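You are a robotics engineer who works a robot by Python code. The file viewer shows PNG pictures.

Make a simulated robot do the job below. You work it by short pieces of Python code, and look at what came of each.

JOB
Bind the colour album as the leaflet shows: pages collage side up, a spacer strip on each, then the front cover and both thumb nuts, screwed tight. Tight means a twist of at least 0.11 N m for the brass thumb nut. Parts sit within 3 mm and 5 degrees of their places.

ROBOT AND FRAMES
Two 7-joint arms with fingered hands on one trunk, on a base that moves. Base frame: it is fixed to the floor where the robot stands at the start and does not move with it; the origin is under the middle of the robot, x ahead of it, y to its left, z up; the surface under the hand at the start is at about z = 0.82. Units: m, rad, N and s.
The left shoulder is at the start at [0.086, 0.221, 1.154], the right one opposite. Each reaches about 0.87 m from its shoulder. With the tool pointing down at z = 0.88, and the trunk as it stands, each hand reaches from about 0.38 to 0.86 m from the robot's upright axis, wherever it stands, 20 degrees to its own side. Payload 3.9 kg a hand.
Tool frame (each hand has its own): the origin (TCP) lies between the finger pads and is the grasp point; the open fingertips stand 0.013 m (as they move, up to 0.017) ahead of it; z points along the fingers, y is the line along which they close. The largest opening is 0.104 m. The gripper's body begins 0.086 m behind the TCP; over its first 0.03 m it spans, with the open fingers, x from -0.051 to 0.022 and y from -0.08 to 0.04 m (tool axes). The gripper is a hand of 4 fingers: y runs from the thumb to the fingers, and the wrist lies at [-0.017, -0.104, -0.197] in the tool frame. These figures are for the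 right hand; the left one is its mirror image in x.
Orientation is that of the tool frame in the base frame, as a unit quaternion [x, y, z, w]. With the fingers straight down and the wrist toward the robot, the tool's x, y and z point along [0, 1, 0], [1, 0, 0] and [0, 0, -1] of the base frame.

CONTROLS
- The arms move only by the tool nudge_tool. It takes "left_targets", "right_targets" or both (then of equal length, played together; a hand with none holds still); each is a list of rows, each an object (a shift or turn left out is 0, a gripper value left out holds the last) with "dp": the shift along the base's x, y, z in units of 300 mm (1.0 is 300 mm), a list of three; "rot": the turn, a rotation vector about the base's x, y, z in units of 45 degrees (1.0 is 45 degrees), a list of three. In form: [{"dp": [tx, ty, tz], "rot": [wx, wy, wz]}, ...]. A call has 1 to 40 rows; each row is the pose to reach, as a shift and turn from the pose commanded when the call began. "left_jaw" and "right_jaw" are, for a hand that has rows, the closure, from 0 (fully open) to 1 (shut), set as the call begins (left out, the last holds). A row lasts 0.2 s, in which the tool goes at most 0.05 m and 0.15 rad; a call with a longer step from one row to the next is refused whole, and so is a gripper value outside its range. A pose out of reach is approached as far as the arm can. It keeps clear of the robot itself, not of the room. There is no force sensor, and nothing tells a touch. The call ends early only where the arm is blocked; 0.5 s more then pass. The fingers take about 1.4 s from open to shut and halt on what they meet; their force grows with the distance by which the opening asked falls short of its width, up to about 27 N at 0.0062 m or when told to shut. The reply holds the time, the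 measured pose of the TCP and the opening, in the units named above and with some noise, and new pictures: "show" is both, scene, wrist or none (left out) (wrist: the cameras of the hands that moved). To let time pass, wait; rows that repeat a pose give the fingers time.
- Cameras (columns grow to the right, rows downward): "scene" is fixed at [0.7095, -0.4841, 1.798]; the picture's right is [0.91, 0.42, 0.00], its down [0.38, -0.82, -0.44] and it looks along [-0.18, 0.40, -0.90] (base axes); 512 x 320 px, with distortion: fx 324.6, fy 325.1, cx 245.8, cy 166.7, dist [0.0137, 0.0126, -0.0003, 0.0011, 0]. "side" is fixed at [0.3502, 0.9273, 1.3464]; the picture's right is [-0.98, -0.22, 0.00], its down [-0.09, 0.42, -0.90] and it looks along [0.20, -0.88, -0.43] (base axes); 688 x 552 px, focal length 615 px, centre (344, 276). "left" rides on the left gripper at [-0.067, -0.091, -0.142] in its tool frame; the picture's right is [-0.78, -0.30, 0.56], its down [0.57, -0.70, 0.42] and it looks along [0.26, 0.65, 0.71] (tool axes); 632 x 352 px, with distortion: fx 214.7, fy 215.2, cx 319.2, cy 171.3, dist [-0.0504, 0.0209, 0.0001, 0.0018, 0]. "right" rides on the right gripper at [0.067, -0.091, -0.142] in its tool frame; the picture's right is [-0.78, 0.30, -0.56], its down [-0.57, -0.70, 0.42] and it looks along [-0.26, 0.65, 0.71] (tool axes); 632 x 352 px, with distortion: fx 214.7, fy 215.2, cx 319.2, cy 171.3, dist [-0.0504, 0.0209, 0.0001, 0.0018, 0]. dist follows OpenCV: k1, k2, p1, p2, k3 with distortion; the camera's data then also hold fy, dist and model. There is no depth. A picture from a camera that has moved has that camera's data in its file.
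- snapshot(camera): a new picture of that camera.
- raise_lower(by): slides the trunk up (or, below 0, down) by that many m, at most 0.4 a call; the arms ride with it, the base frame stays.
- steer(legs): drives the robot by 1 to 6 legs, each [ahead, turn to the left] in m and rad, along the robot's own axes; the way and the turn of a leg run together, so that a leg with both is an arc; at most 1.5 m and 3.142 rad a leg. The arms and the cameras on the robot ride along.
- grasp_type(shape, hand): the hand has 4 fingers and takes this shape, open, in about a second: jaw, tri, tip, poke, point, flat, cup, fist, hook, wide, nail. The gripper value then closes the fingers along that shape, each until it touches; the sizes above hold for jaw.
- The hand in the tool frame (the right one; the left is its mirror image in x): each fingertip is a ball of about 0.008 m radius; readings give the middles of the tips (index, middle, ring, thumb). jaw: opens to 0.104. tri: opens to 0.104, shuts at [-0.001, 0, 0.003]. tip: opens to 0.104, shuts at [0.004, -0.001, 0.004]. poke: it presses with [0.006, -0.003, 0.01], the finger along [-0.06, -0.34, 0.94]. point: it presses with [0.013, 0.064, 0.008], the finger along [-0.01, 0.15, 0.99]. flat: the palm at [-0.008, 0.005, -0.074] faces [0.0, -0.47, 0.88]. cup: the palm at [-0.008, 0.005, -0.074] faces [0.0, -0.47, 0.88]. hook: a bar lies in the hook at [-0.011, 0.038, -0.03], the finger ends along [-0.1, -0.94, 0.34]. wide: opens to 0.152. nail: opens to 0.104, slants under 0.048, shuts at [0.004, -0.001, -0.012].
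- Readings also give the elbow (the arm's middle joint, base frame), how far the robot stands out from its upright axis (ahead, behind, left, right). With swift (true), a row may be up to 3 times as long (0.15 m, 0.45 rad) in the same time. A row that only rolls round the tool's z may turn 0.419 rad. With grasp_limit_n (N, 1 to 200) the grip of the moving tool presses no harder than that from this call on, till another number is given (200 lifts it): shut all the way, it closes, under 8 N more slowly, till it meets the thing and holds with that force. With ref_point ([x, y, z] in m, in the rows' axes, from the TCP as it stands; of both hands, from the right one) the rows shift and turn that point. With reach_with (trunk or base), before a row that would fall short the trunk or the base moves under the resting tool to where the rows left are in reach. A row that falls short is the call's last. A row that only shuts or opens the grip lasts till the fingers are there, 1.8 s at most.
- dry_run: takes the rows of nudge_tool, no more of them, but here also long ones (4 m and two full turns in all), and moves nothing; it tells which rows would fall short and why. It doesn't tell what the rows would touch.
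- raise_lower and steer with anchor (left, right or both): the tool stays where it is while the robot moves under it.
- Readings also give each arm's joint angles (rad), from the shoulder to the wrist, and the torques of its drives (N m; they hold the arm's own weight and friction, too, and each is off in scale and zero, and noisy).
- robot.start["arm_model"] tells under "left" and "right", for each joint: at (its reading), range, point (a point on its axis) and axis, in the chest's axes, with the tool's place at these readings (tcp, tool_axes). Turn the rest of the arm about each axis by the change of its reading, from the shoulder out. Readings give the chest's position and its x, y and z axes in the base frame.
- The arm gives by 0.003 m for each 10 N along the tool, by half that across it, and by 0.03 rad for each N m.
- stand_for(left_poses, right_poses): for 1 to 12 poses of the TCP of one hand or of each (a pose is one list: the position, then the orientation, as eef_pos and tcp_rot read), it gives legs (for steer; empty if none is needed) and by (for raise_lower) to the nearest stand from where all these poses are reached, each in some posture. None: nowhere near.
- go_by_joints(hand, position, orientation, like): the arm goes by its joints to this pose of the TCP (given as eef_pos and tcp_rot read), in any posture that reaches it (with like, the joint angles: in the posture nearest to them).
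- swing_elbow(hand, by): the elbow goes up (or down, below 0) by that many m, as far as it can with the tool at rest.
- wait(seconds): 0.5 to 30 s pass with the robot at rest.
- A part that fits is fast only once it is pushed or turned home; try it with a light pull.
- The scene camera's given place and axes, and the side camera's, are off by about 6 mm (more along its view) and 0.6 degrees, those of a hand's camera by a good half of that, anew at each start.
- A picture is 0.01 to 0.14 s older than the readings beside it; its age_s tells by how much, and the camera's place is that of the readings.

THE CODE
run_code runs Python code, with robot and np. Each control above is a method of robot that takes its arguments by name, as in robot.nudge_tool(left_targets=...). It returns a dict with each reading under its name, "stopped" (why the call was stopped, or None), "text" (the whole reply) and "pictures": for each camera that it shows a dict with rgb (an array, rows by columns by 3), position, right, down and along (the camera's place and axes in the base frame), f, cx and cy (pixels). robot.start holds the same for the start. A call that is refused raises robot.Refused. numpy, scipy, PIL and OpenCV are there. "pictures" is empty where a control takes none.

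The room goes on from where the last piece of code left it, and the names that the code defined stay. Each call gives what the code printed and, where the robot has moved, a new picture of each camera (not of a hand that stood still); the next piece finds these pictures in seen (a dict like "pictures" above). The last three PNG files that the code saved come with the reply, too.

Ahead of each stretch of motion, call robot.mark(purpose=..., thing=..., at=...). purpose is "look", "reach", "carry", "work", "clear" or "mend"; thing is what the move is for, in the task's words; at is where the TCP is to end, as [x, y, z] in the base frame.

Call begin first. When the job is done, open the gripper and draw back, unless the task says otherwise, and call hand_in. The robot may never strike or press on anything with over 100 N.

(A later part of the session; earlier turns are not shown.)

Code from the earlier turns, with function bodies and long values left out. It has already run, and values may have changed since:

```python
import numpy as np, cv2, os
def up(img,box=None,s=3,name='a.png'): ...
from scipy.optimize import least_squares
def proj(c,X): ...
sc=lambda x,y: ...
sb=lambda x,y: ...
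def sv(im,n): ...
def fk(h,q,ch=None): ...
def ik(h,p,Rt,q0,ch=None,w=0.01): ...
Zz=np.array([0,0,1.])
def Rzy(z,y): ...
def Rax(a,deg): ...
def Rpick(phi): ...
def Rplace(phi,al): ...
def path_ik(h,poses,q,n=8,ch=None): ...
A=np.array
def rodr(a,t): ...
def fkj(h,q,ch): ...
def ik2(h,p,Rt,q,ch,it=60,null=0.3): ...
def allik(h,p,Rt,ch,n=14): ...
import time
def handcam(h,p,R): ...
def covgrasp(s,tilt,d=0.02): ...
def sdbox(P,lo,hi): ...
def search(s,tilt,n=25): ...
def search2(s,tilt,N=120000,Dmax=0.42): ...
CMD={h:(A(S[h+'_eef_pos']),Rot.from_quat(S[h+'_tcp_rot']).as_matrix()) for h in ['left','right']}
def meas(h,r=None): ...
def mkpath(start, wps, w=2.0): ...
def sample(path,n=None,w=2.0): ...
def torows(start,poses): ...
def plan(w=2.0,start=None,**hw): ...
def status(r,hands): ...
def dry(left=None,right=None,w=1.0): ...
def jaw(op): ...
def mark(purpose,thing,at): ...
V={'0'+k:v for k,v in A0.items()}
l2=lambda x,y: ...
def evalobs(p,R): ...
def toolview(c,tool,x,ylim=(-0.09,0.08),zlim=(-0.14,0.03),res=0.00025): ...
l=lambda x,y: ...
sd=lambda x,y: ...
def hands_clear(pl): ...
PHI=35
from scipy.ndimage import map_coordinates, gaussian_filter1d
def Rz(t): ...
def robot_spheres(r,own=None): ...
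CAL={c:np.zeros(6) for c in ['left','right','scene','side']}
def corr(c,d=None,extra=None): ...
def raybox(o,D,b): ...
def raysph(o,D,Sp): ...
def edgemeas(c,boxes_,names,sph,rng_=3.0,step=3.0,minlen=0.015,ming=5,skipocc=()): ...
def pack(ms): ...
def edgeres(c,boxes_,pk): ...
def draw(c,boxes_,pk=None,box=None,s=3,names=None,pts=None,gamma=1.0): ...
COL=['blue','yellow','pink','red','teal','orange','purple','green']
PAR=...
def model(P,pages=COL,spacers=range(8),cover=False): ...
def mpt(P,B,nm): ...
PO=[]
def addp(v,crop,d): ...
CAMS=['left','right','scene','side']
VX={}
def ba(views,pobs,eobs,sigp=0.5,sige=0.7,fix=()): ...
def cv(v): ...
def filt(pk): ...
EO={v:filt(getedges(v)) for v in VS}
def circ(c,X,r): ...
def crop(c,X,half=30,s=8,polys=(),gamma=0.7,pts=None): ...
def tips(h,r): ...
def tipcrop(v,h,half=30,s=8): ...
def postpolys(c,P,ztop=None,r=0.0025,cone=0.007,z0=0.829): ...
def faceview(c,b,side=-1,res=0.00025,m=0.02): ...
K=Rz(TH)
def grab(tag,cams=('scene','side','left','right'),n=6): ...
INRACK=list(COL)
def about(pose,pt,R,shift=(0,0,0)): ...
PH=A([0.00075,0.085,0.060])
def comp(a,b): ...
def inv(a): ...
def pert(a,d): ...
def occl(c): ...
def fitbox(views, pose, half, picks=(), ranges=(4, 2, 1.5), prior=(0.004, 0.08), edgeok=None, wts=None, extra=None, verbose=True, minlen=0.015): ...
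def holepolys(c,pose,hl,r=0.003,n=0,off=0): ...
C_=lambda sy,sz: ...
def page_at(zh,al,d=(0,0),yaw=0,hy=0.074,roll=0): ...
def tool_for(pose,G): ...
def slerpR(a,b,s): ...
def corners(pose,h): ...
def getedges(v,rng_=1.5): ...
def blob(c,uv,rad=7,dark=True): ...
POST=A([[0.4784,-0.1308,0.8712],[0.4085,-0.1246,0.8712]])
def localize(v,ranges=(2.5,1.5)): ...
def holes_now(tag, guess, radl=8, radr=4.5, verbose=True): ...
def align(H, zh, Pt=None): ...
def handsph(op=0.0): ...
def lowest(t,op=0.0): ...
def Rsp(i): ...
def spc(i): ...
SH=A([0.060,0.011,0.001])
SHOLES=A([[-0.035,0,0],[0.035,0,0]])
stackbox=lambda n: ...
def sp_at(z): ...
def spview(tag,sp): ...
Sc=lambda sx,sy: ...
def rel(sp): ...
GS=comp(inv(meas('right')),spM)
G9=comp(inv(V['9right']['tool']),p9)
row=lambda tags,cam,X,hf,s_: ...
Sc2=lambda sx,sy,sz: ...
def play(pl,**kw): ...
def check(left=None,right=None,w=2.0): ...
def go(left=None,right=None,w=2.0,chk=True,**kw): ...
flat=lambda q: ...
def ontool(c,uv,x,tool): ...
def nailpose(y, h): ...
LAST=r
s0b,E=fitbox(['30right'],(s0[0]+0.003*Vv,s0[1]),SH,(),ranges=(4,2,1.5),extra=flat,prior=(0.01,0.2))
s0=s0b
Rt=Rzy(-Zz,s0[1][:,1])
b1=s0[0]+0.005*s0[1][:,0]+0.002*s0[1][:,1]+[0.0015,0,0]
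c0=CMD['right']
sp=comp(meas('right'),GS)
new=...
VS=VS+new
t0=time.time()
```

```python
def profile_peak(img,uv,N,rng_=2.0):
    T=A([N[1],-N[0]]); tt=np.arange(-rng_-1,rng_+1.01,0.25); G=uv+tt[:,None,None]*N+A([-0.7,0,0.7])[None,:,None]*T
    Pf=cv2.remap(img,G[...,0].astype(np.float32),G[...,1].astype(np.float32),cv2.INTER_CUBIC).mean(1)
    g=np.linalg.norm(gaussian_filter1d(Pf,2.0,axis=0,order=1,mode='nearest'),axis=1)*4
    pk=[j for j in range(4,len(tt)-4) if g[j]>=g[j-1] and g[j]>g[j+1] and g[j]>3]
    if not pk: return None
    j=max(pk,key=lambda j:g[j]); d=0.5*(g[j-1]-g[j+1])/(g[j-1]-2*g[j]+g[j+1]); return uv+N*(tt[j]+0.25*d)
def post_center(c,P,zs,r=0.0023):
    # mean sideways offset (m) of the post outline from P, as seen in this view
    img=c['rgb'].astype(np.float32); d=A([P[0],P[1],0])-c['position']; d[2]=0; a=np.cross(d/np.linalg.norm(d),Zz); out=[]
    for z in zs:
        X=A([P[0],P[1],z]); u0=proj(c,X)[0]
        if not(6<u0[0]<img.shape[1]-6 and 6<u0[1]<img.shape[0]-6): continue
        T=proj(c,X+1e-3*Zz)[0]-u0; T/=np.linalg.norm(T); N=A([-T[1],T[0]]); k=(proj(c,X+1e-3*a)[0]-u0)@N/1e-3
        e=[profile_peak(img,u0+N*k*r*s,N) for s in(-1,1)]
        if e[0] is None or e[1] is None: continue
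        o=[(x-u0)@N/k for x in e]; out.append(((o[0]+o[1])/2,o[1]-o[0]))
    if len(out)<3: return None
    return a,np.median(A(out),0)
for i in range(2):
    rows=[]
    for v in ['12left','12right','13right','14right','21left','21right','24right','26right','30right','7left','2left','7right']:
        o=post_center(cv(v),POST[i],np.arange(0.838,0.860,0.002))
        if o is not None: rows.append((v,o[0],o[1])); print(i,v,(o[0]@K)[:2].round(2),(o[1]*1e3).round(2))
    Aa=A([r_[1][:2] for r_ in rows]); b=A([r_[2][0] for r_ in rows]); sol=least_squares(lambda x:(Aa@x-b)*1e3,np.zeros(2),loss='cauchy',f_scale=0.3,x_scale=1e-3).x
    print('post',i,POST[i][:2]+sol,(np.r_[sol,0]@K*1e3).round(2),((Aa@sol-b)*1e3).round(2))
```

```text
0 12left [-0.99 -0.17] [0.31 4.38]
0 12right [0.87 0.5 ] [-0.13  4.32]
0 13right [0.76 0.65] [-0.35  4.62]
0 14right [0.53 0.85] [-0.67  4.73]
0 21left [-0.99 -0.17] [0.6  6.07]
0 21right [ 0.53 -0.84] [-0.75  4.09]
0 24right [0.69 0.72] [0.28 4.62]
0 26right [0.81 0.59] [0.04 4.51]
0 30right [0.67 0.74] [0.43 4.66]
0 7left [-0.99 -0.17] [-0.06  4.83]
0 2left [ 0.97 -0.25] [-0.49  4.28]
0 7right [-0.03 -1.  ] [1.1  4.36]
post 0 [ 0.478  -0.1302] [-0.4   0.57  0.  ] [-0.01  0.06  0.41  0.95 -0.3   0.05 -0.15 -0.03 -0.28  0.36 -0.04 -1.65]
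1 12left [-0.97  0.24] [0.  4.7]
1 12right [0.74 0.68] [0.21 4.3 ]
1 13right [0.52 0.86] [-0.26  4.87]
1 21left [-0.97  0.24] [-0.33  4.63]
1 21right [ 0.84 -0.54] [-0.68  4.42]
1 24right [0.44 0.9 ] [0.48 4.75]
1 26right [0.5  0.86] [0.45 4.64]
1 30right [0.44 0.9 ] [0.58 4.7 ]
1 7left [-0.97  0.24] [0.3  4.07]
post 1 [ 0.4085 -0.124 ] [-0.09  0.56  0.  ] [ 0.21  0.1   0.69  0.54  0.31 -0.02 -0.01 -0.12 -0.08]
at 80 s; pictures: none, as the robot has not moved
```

```python
TH=-0.0912; K=Rz(TH); Uu=K[:,0]; Vv=K[:,1]; Rflat=np.array([-Zz,Vv,Uu]).T
POST=A([[0.4782,-0.1304,0.8715],[0.4085,-0.1241,0.8715]]); PC=POST.mean(0); PTOP=0.8715
def inhand_strip(v,G_,ranges=(7,3,1.5)):
    tool=V[v]['tool']; VX.pop(v,None)
    def ex(q):
        g=comp(inv(tool),q); return [(g[0][2]-0.0038)/0.0004,g[1][2,0]/0.01,(g[1][2,1]-0.015)/0.015,(g[0][1]+0.0013)/0.001]
    sp,E=fitbox([v],comp(tool,G_),SH,(),ranges=ranges,extra=ex,prior=(0.01,0.1))
    g=comp(inv(tool),sp); print('in hand',g[0]*1e3,'yaw',np.degrees(np.arctan2(-g[1][1,0],-g[1][0,0])).round(2)); return g,sp,E
GS1=GS
GS,sp,E=inhand_strip('31right',(GS[0]+[0.005,0,0],GS[1]),(3,2,1.5))
sv(draw(cv('31right'),{'obj':(*sp,SH)},E['31right'],box=(230,150,360,270),s=6,gamma=0.7),'a.png')
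def carry_strip(GS,zh=0.005):
    hs=tool_for(sp_at(PTOP+zh),GS); hs=(hs[0]+[0.001,-0.0007,0],hs[1]); c0=CMD['right']
    mark('carry','spacer strip',hs[0])
    go(right=[(A([c0[0][0]-0.025,c0[0][1]+0.15*(hs[0][1]-c0[0][1])-0.004,0.893]),slerpR(c0[1],hs[1],0.3),0.022),(hs[0]+[0,0,0.016],hs[1],0.04),(*hs,0.008)],w=2)
carry_strip(GS); print(LAST['right_fingertips'])
def strip_measure(tag,GS,n,ranges=(3,1.5,1.2)):
    grab(tag,('left','right','side','scene'))
    sp=comp(meas('right'),GS)
    for c in ('left','right'): V[tag+c]['occ']={'stack':stackbox(n),'obj':(*sp,SH+0.003)}; localize(tag+c)
    sp2,E=fitbox([tag+'left',tag+'right'],sp,SH,(),ranges=ranges,prior=(0.002,0.03))
    print('by readings',rel(sp),'\nby pictures',rel(sp2)); return sp2,E
sp2,E=strip_measure('32',GS,1)
sv(spview('32',sp2),'b.png')
```

```text
{'31right': (52, 0.09)} []
in hand [4.4091 0.3578 3.7132] yaw 0.9
right t=82.7 p [ 0.447  -0.1293  0.8786] err mm [-1.7 -0.6 -1.6] mrad [-4.  2.  3.] open 0.0178 q [ 0.2   0.78 -0.57  1.96  1.25 -1.17 -0.85] chz 1.3074 
[[0.0074, 0.0155, 0.0041], [-0.0108, 0.0156, 0.0038], [-0.0297, -0.006, -0.0602], [0.0005, -0.0188, 0.0033]]
{'32left': (40, 0.18), '32right': (52, 0.23)} []
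by readings ([[-0.6, -1.28, 3.34], [-0.61, -1.44, 3.47]], array([-0.2,  0.1,  0.2])) 
by pictures ([[-1.12, -1.38, 4.12], [-1.12, -2.83, 4.48]], array([-2.4,  0.3,  1.2]))
at 83 s; pictures: scene, right, side, a.png, b.png
```

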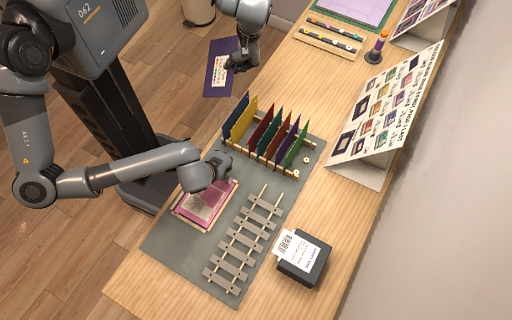

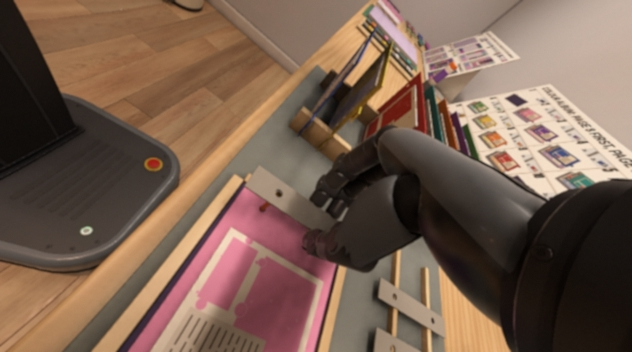

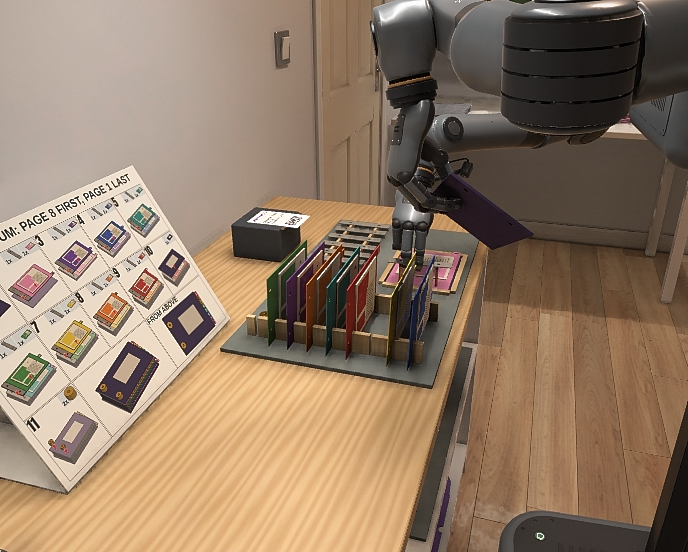

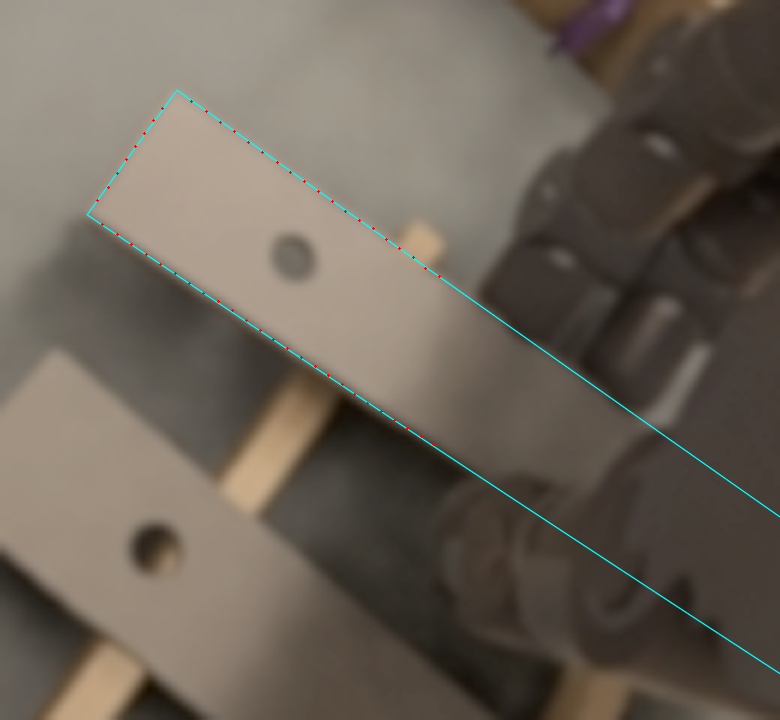

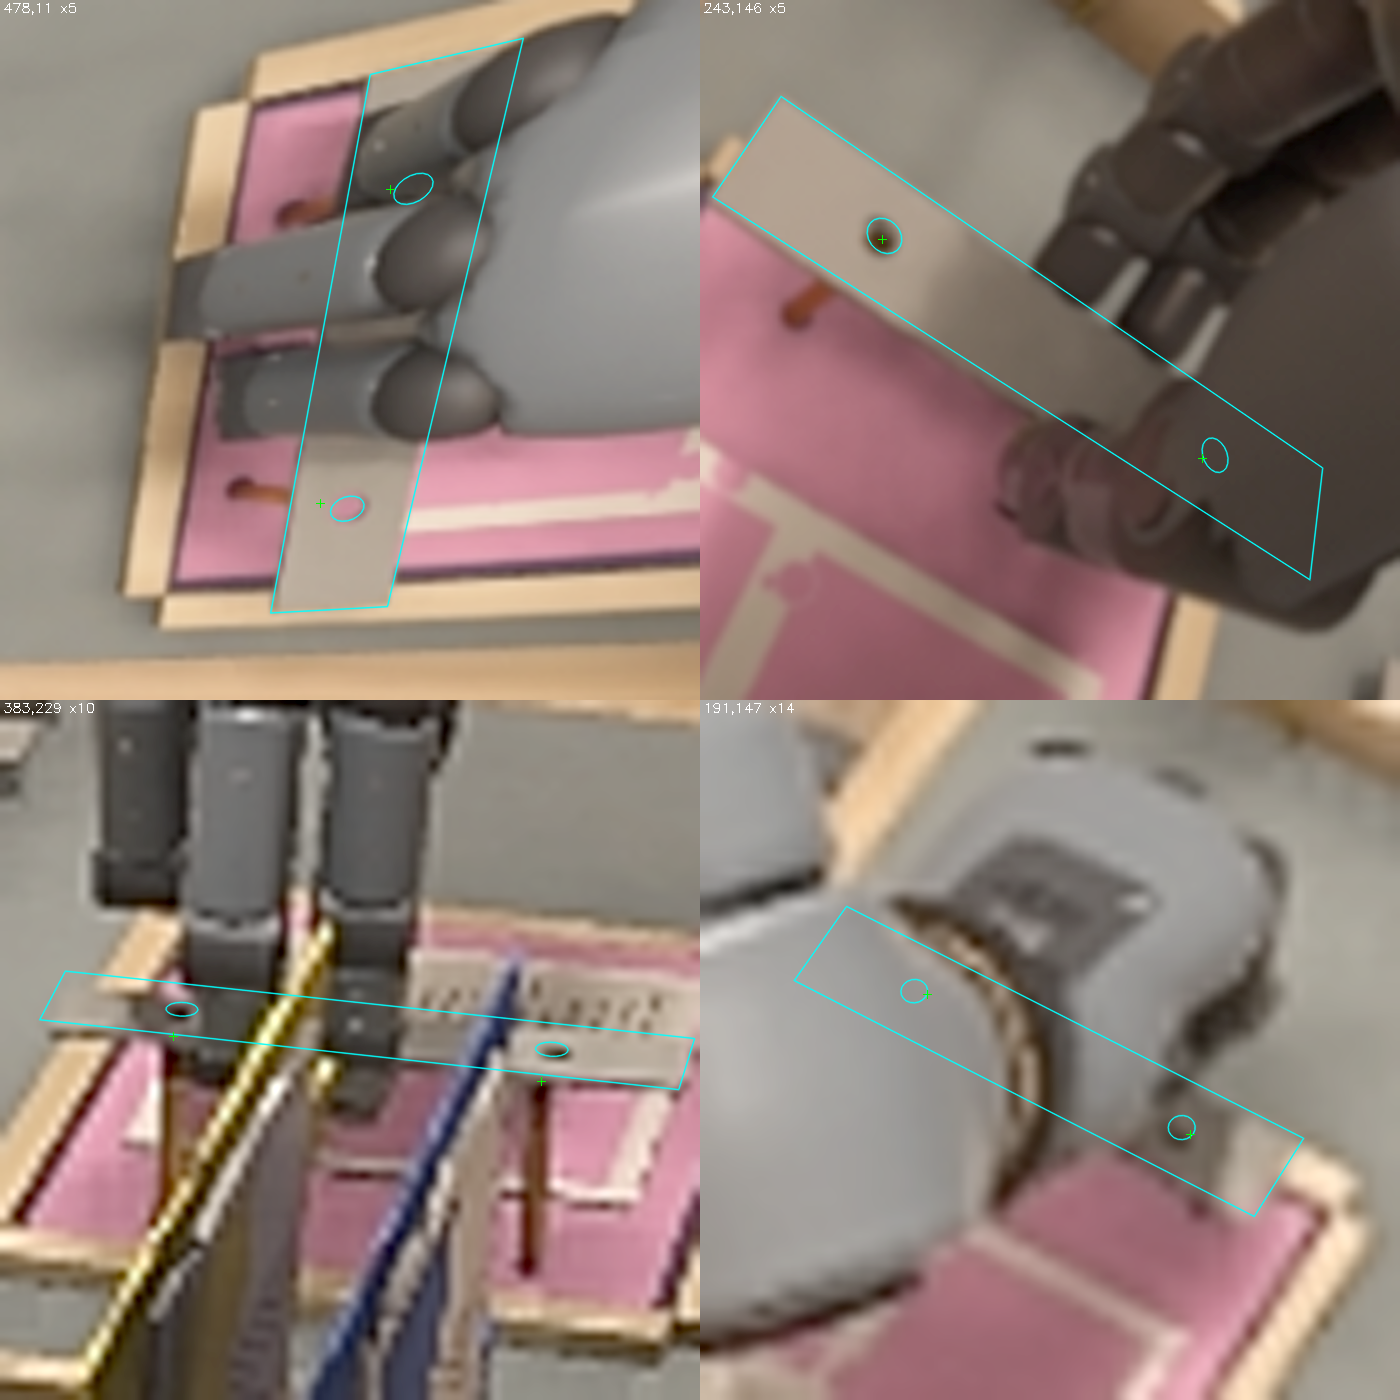

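```python
def localize_local(v,ranges=(1.5,1.2)):
    VX[v]=VX.get(v,np.zeros(6)); B=model(PAR)
    for rg_ in ranges:
        E={k:x for k,x in getedges(v,rg_).items() if k[0]=='j'}
        def f(d):
            e=edgeres(corr(V[v],None,d),B,E)/0.4; return np.r_[np.sign(e)*np.sqrt(np.log1p(e*e)),d/A([0.0005]*3+[0.0012]*3)]
        s=least_squares(f,VX[v],x_scale=0.001); VX[v]=s.x
    return s.x,sum(len(x[0]) for x in E.values())
V['32side']['occ']=V['32left']['occ']; print(localize_local('32side'))
sp3,E=fitbox(['32left','32right','32side'],sp2,SH,(),ranges=(1.5,1.2),prior=(0.002,0.03)); print(rel(sp3))
sv(np.hstack([draw(cv('32left'),{'obj':(*sp3,SH)},E['32left'],box=(515,10,600,140),s=7),draw(cv('32side'),{'obj':(*sp3,SH)},E['32side'],box=(380,235,460,300),s=14)]),'a.png')
```

```text
(array([ 0.0001, -0.0001, -0.    ,  0.0004,  0.0006, -0.    ]), 27)
{'32left': (40, 0.2), '32right': (52, 0.17), '32side': (23, 0.25)} []
([[-1.11, -1.56, 3.75], [-1.11, -2.77, 4.45]], array([-3.4,  0.5,  1.1]))
at 83 s; pictures: a.png
```

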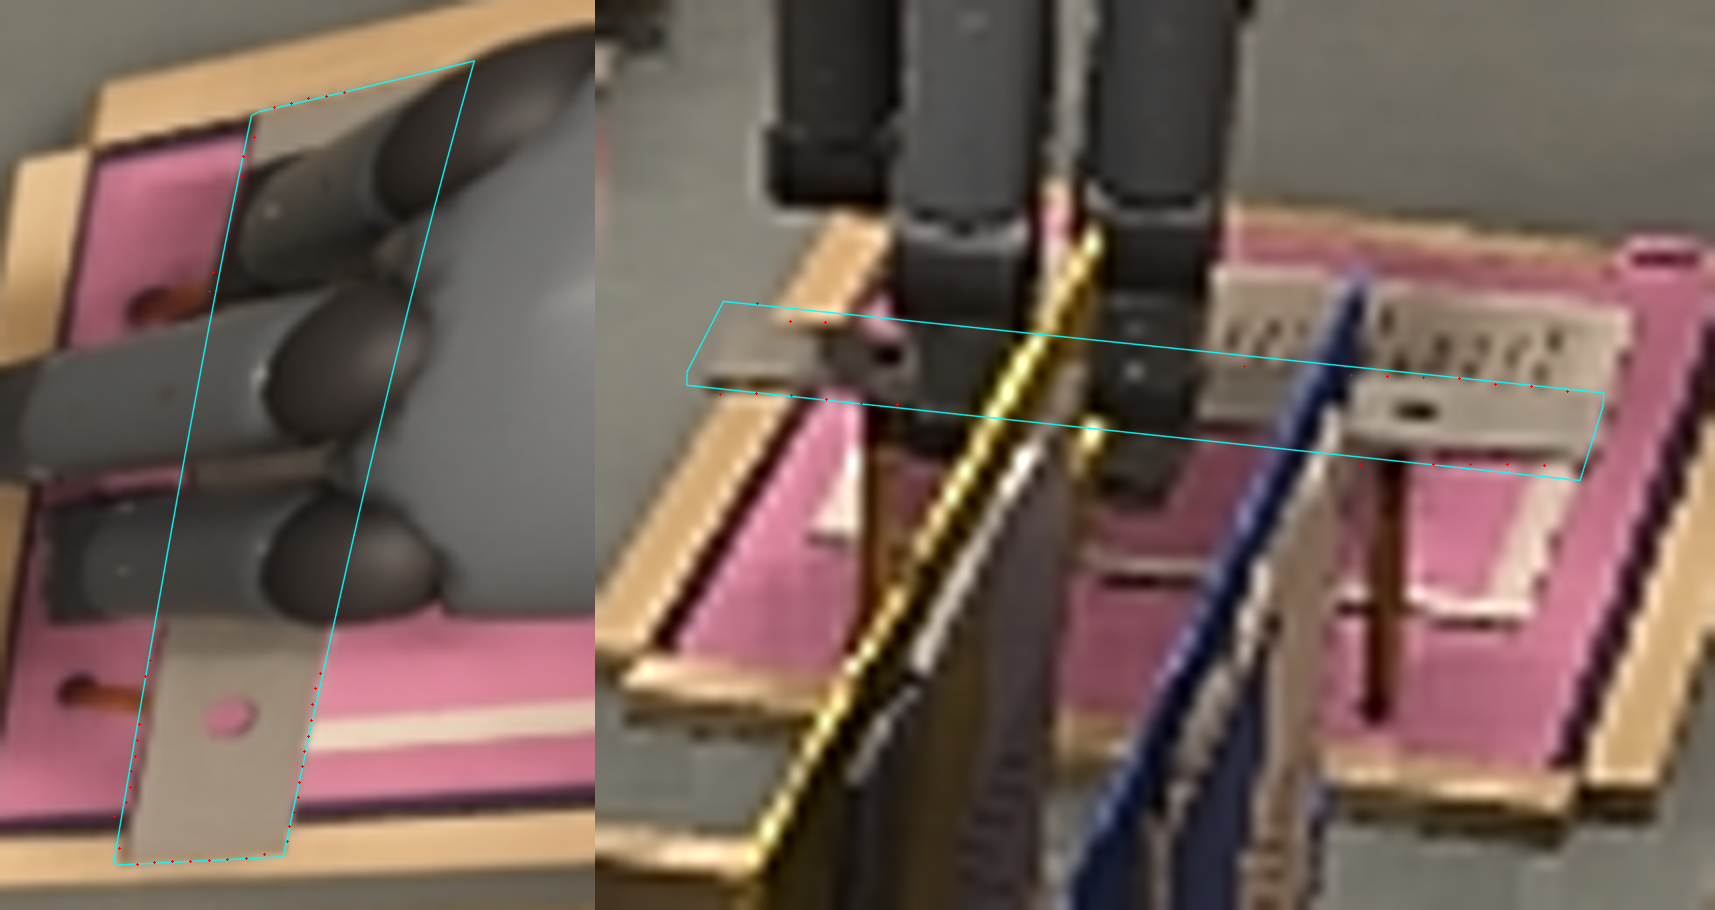

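```python
GS=comp(inv(meas('right')),sp3)
H=sp3[0]+SHOLES[::-1]@sp3[1].T
t1=align(H,PTOP+0.0015)
go(right=[(*t1,0.003,0.02)],w=1)
def strip_measure(tag,GS,n,ranges=(2.5,1.5,1.2)):
    grab(tag,('left','right','side','scene'))
    sp=comp(meas('right'),GS)
    for c in ('left','right','side'):
        V[tag+c]['occ']={'stack':stackbox(n),'obj':(*sp,SH+0.003)}
        if c!='side': localize(tag+c)
        else: localize_local(tag+c)
    sp2,E=fitbox([tag+'left',tag+'right',tag+'side'],sp,SH,(),ranges=ranges,prior=(0.002,0.03))
    print('by readings',rel(sp),'\nby pictures',rel(sp2)); return sp2,E
sp2,E=strip_measure('33',GS,1,(1.5,1.2))
sv(spview('33',sp2),'b.png')
```

```text
right t=83.7 p [ 0.4491 -0.1273  0.8761] err mm [-0.9 -0.5 -1.6] mrad [ 1.  4. -5.] open 0.0169 q [ 0.19  0.78 -0.57  1.96  1.23 -1.14 -0.83] chz 1.3074 
{'33left': (34, 0.2), '33right': (52, 0.11), '33side': (23, 0.35)} []
by readings ([[0.82, -0.15, 1.47], [0.8, 0.46, 1.65]], array([-3.1,  0.2, -0.4])) 
by pictures ([[0.37, -0.58, 1.15], [0.37, 0.61, 0.86]], array([-4.1, -0.2, -0.9]))
at 84 s; pictures: scene, side, b.png
```

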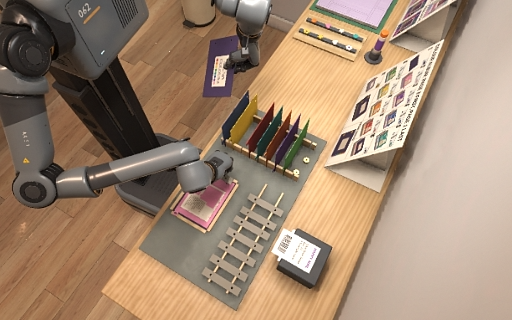

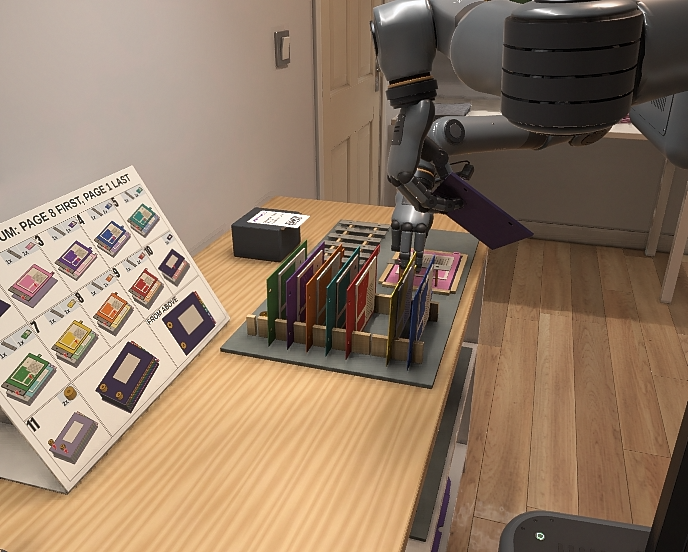

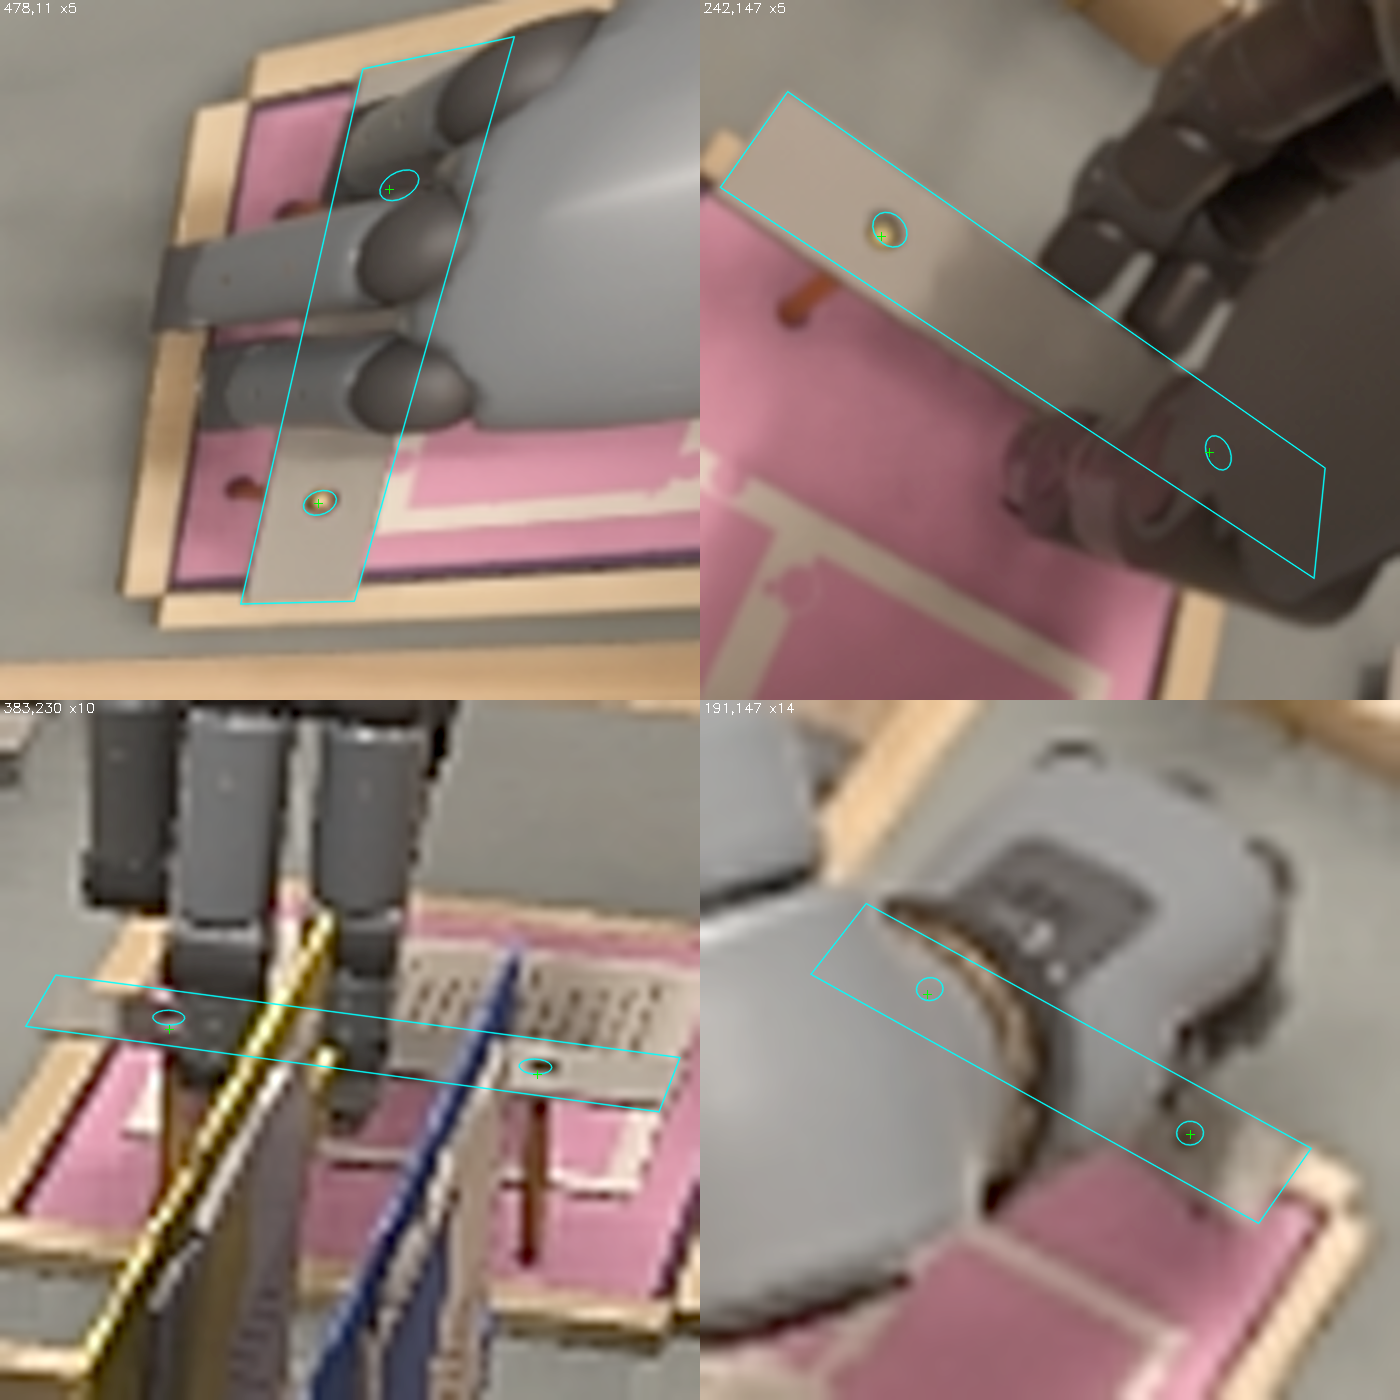

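```python
c0=CMD['right']; t1=about(c0,sp2[0],Rax(Zz,0.35),-0.0003*Uu-0.005*Zz)
go(right=[(*t1,0.003,0.02)],w=1)
sp2,E=strip_measure('34',comp(inv(V['33right']['tool']),sp2),1,(2,1.2))
sv(spview('34',sp2),'b.png')
```

```text
right t=84.8 p [ 0.4488 -0.1272  0.87  ] err mm [-0.9 -0.5 -2.7] mrad [ 1.  6. -1.] open 0.0164 q [ 0.19  0.77 -0.58  1.95  1.23 -1.14 -0.85] chz 1.3074 
{'34left': (34, 0.28), '34right': (53, 0.15), '34side': (23, 0.56)} []
by readings ([[0.07, -0.21, -5.01], [0.05, 0.28, -5.16]], array([-4.1, -0.1, -0.3])) 
by pictures ([[-0.35, 0.61, -3.67], [-0.36, 0.41, -2.74]], array([-4.9,  0.8,  0.3]))
at 85 s; pictures: scene, right, side, b.png
```

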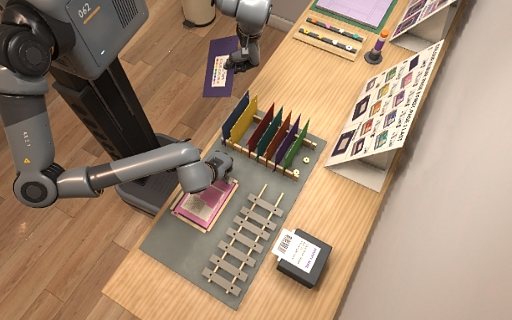

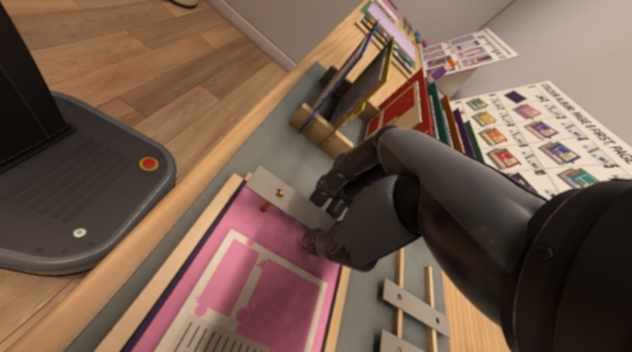

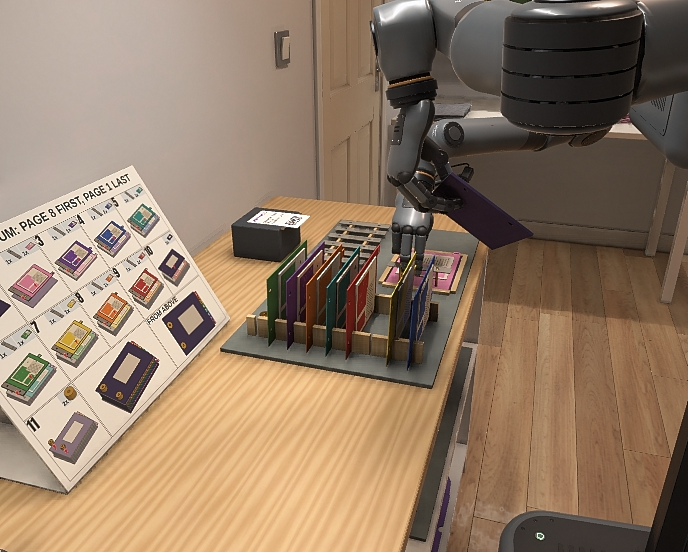

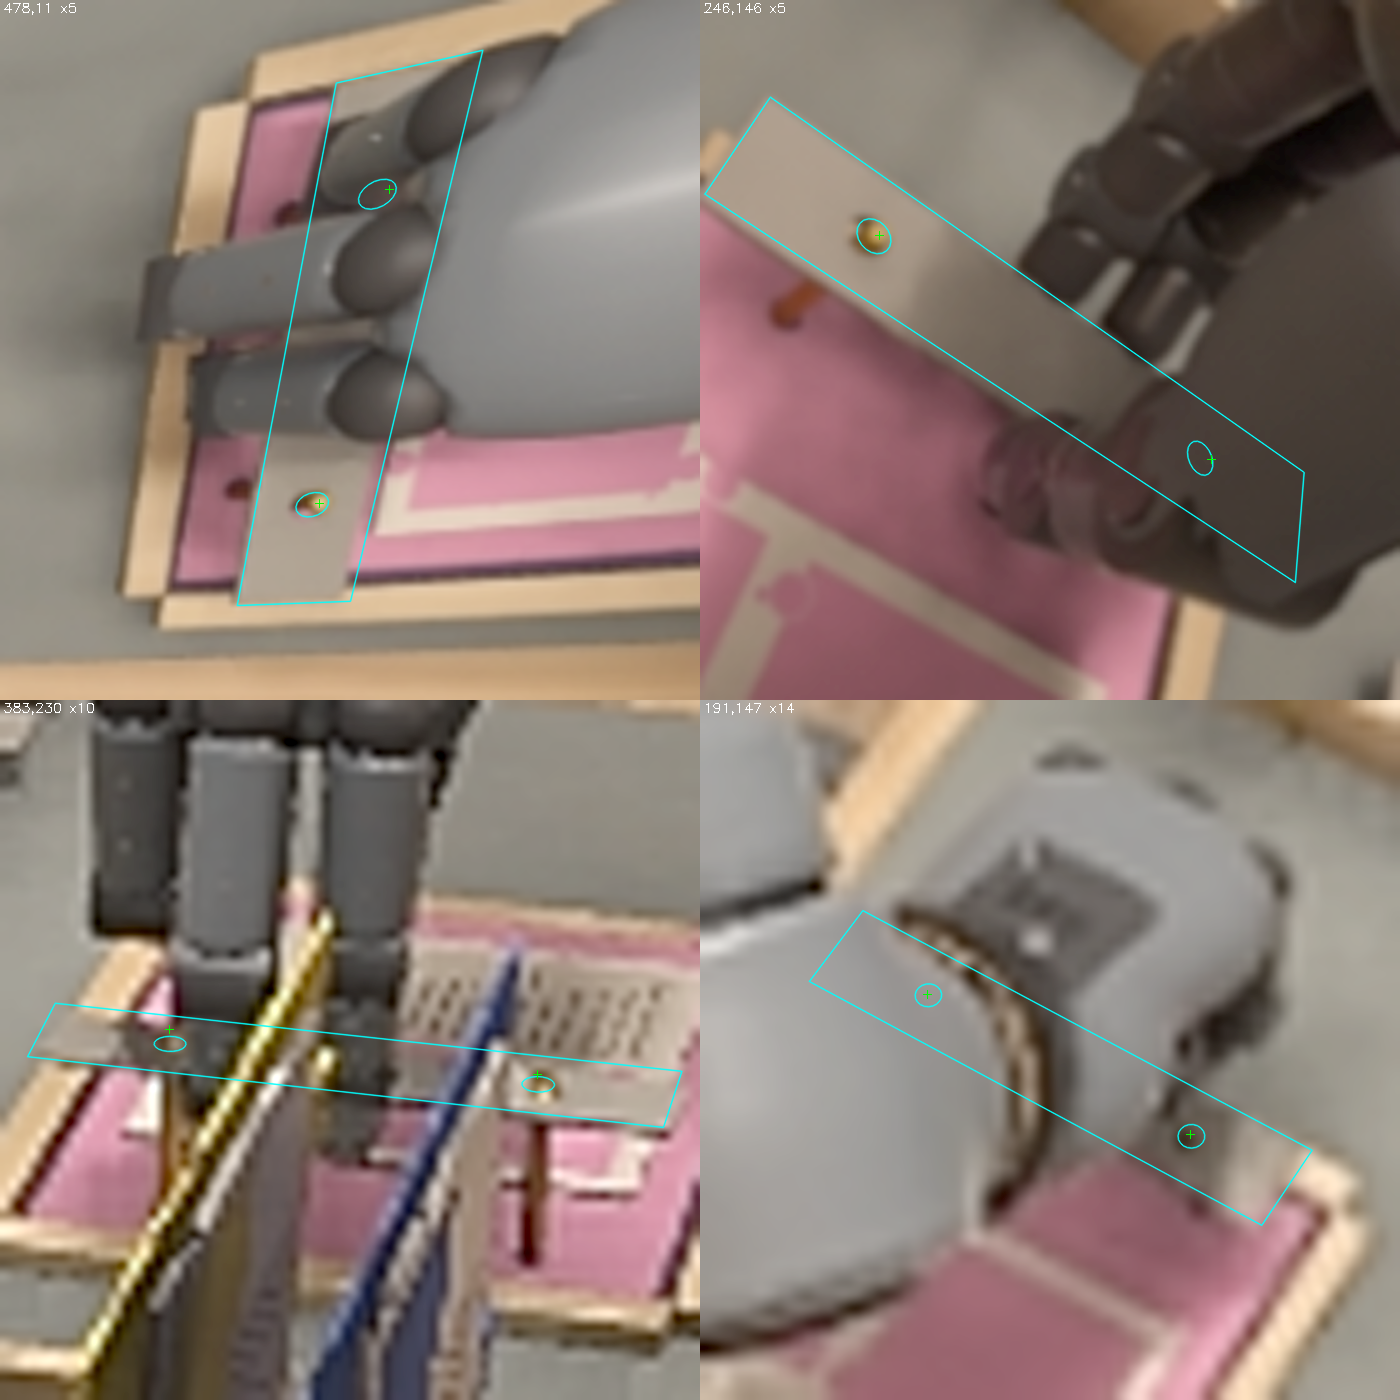

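```python
mark('clear','spacer strip',CMD['right'][0]+[0,0,0.03])
play({'right':[CMD['right']]},rjaw=jaw(0.036),grasp_limit_n=22)
grab('35',n=4)
sv(spview('35',sp_at(0.8345)),'b.png')
```

```text
right t=86.1 p [ 0.4489 -0.1275  0.8701] err mm [-0.8 -0.8 -2.6] mrad [ 1.  6. -3.] open 0.0336 q [ 0.19  0.77 -0.58  1.95  1.23 -1.14 -0.85] chz 1.3074
at 86 s; pictures: scene, right, side, b.png
```

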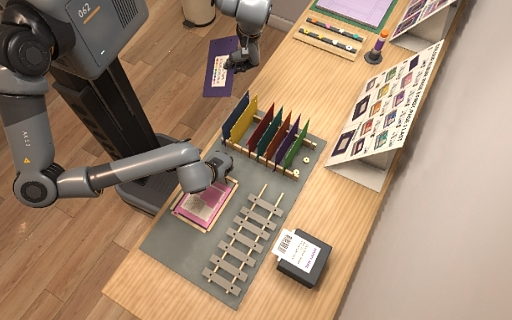

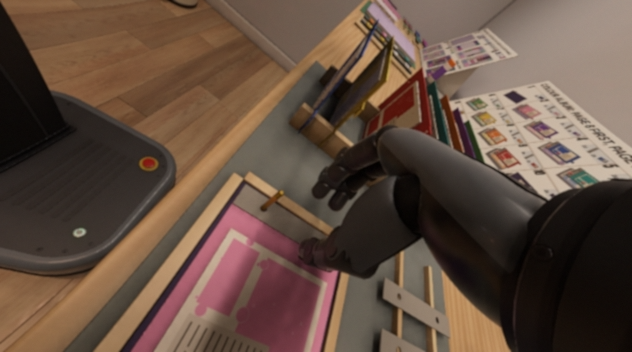

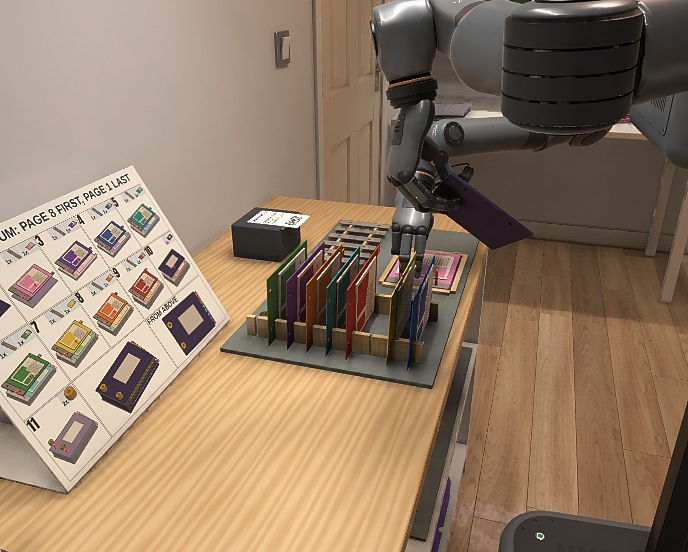

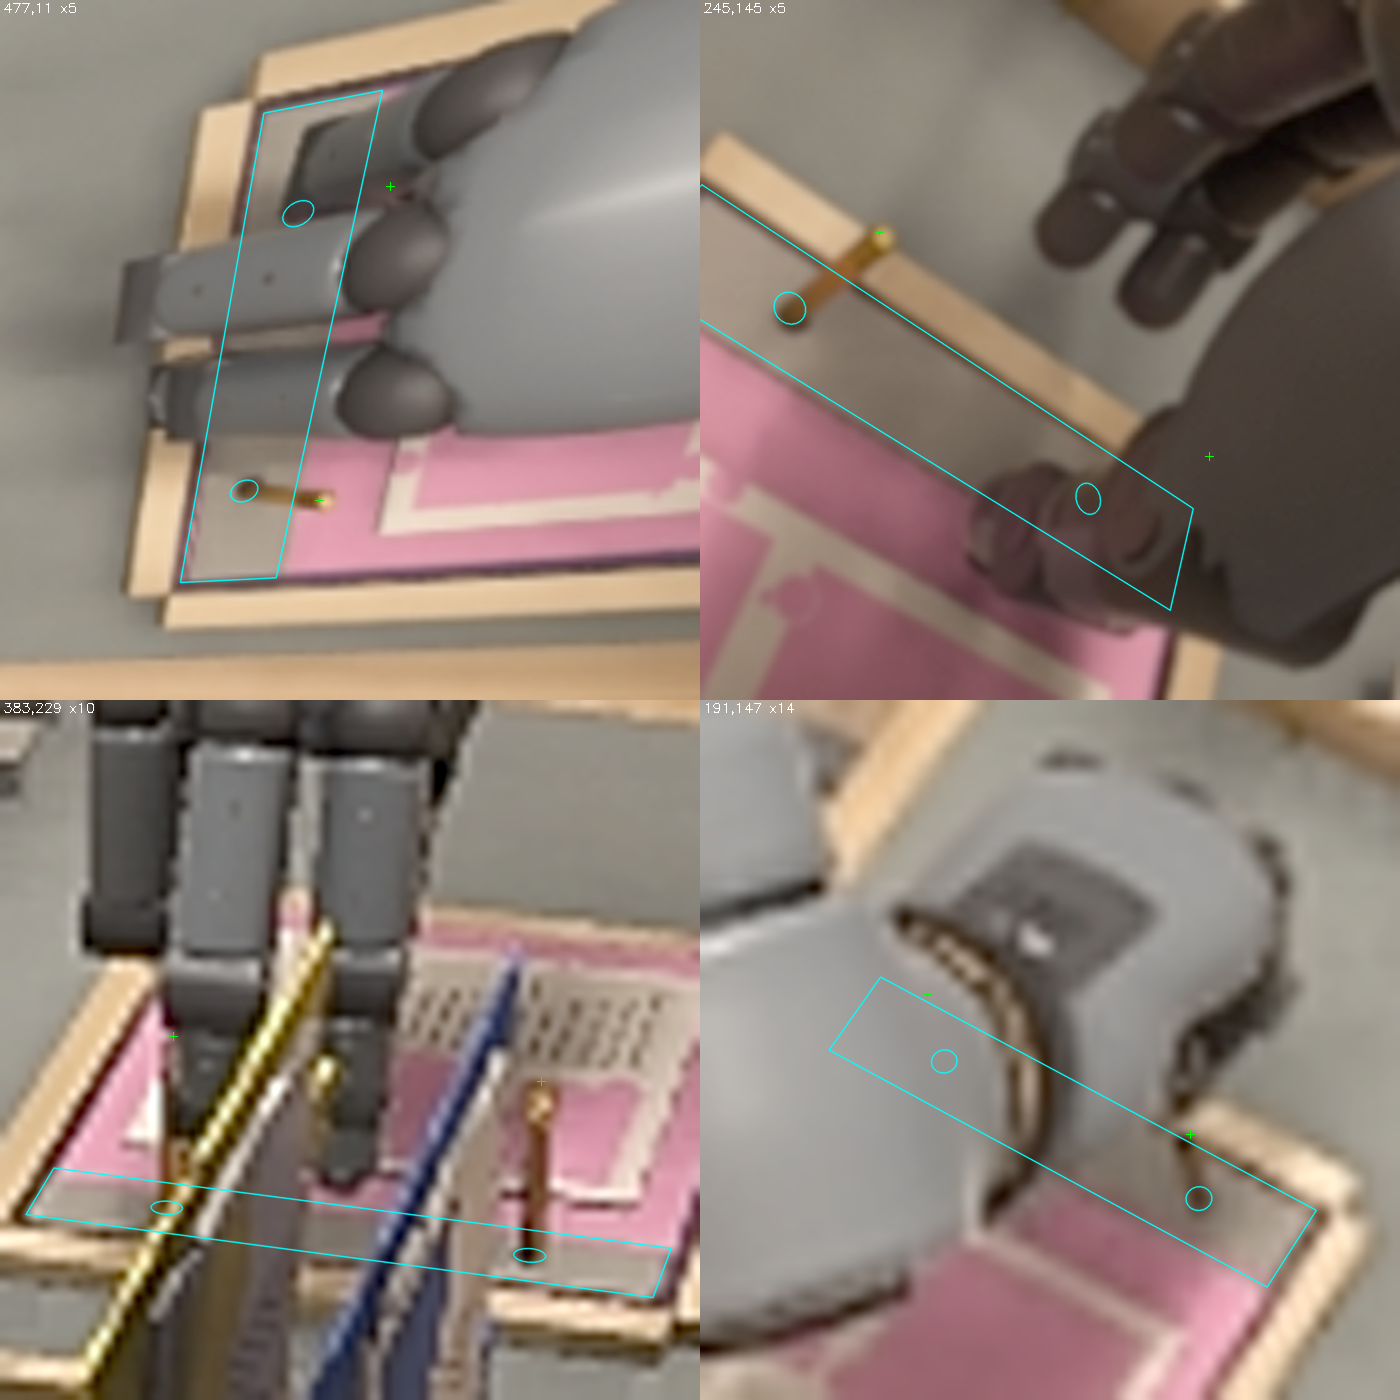

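```python
def rackpose(nm):
    R=Rz(PAR['pt']); c=A([PAR['px'],PAR['py'],0.8858])+R[:,0]*PAR['pitch']*COL.index(nm); return (c,R)
def pageTR(nm): c,R=rackpose(nm); return c+R@A([0,-0.0848,0.06])
def page_grasp(nm,a=0.008,b=0.028,du=-0.001,yaw=4): return (pageTR(nm)+du*Uu+a*Vv-b*Zz,Rax(Zz,-yaw)@Rpick(PHI))
def extract_wps(g0,nm,tip=True):
    piv=pageTR(nm)+0.016*Vv; piv[2]=0.855
    if tip:
        w1=about(g0,piv,Rax(Uu,14),[0,0,0.009]+0.001*Uu); w2=about(g0,piv,Rax(Uu,13),[0,0,0.040]+0.002*Uu)
        return [(*w1,0.008,0.06),(*w2,0.015),(g0[0]+K@A([0.002,-0.04,0.062]),Rax(Uu,3)@g0[1],0.02,0.08)]
    return [(g0[0]+K@A([0.001,-0.001,0.036]),Rax(Uu,1)@g0[1],0.014),(g0[0]+K@A([0.001,-0.03,0.062]),Rax(Uu,2)@g0[1],0.022)]
def carry_wps(c0,hov):
    return [(A([c0[0][0]+0.15*(hov[0][0]-c0[0][0])*0-0.0137,c0[0][1]-0.155,c0[0][2]+0.006]),c0[1],0.04),(hov[0]+[0,0,0.045]+0.02*Vv,slerpR(c0[1],hov[1],0.7)),(hov[0]+[0,0,0.012],hov[1],0.025,0.12),(*hov,0.008)]
GP=G9
g=page_grasp('purple'); c0=CMD['right']
Rw=[(c0[0]+0.028*Zz,c0[1],0.025),(g[0]-0.085*Vv+0.012*Zz-0.02*Uu,g[1]),(g[0]-0.035*Vv,g[1],0.03),(*g,0.012)]
ex=extract_wps(g,'purple',False); hov=tool_for(page_at(PTOP+0.008,10),GP)
r=dry(right=Rw+ex+carry_wps(ex[-1],hov))
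pl=plan(right=Rw); print([round(lowest(t,0.02)[0],3) for t in pl['right']])
```

```text
every row is in reach
right fingertips at the last pose, as now bent (base frame): [[0.465, -0.275, 0.88], [0.447, -0.285, 0.88], [0.456, -0.336, 0.927], [0.452, -0.269, 0.932]]
[np.float64(0.867), np.float64(0.88), np.float64(0.889), np.float64(0.89), np.float64(0.892), np.float64(0.893), np.float64(0.895), np.float64(0.897), np.float64(0.898), np.float64(0.898), np.float64(0.898), np.float64(0.897), np.float64(0.897), np.float64(0.897), np.float64(0.897), np.float64(0.896), np.float64(0.892), np.float64(0.887), np.float64(0.885), np.float64(0.885), np.float64(0.885), np.float64(0.885)]
at 86 s; pictures: scene, side
```

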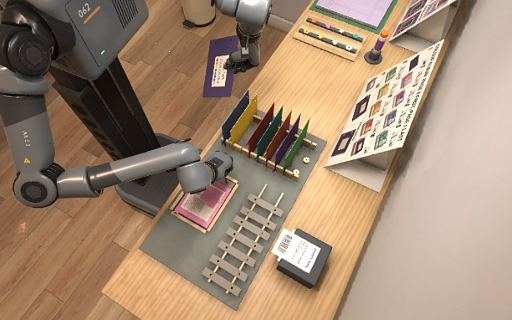

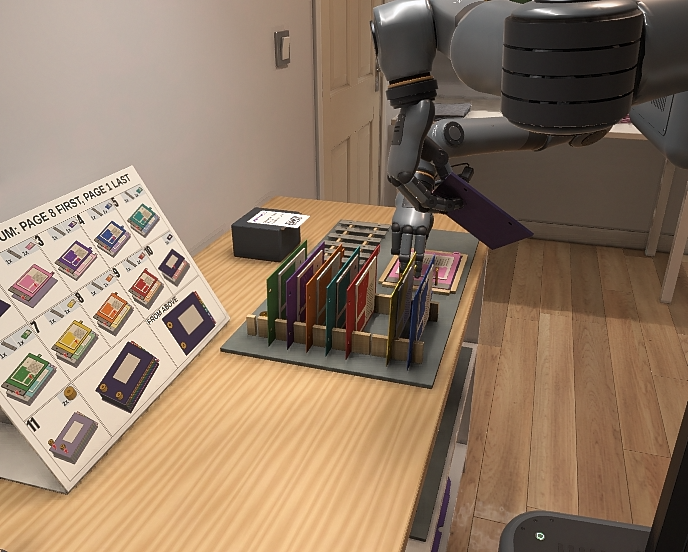

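```python
mark('reach','purple page',g[0])
go(right=Rw,rjaw=jaw(0.008),w=2)
print('TCP rel',(meas('right')[0]-pageTR('purple'))@K*1e3,LAST['right_fingertips'])
grab('36',('right','left'),n=4)
V['36right']['occ']={'stack':stackbox(1)}
sv(draw(cv('36right'),{n:(*rackpose(n),PH) for n in INRACK},box=(160,90,420,320),s=5,gamma=0.7),'a.png')
up(V['36left']['rgb'],(480,0,632,160),5,'b.png')
```

```text
right t=91.0 p [ 0.6024 -0.0196  0.9189] err mm [ 1.7 -1.6  1.1] mrad [ 4.  5. -0.] open 0.0075 q [ 0.13  0.23 -0.44  1.66  0.54 -0.6   0.86] chz 1.3074 
TCP rel [  0.8487   6.6124 -26.9   ] [[0.0079, 0.0117, 0.0038], [-0.0108, 0.0117, 0.0038], [-0.0304, -0.0071, -0.0542], [0.0002, -0.0092, 0.002]]
at 91 s; pictures: scene, right, side, a.png, b.png
```

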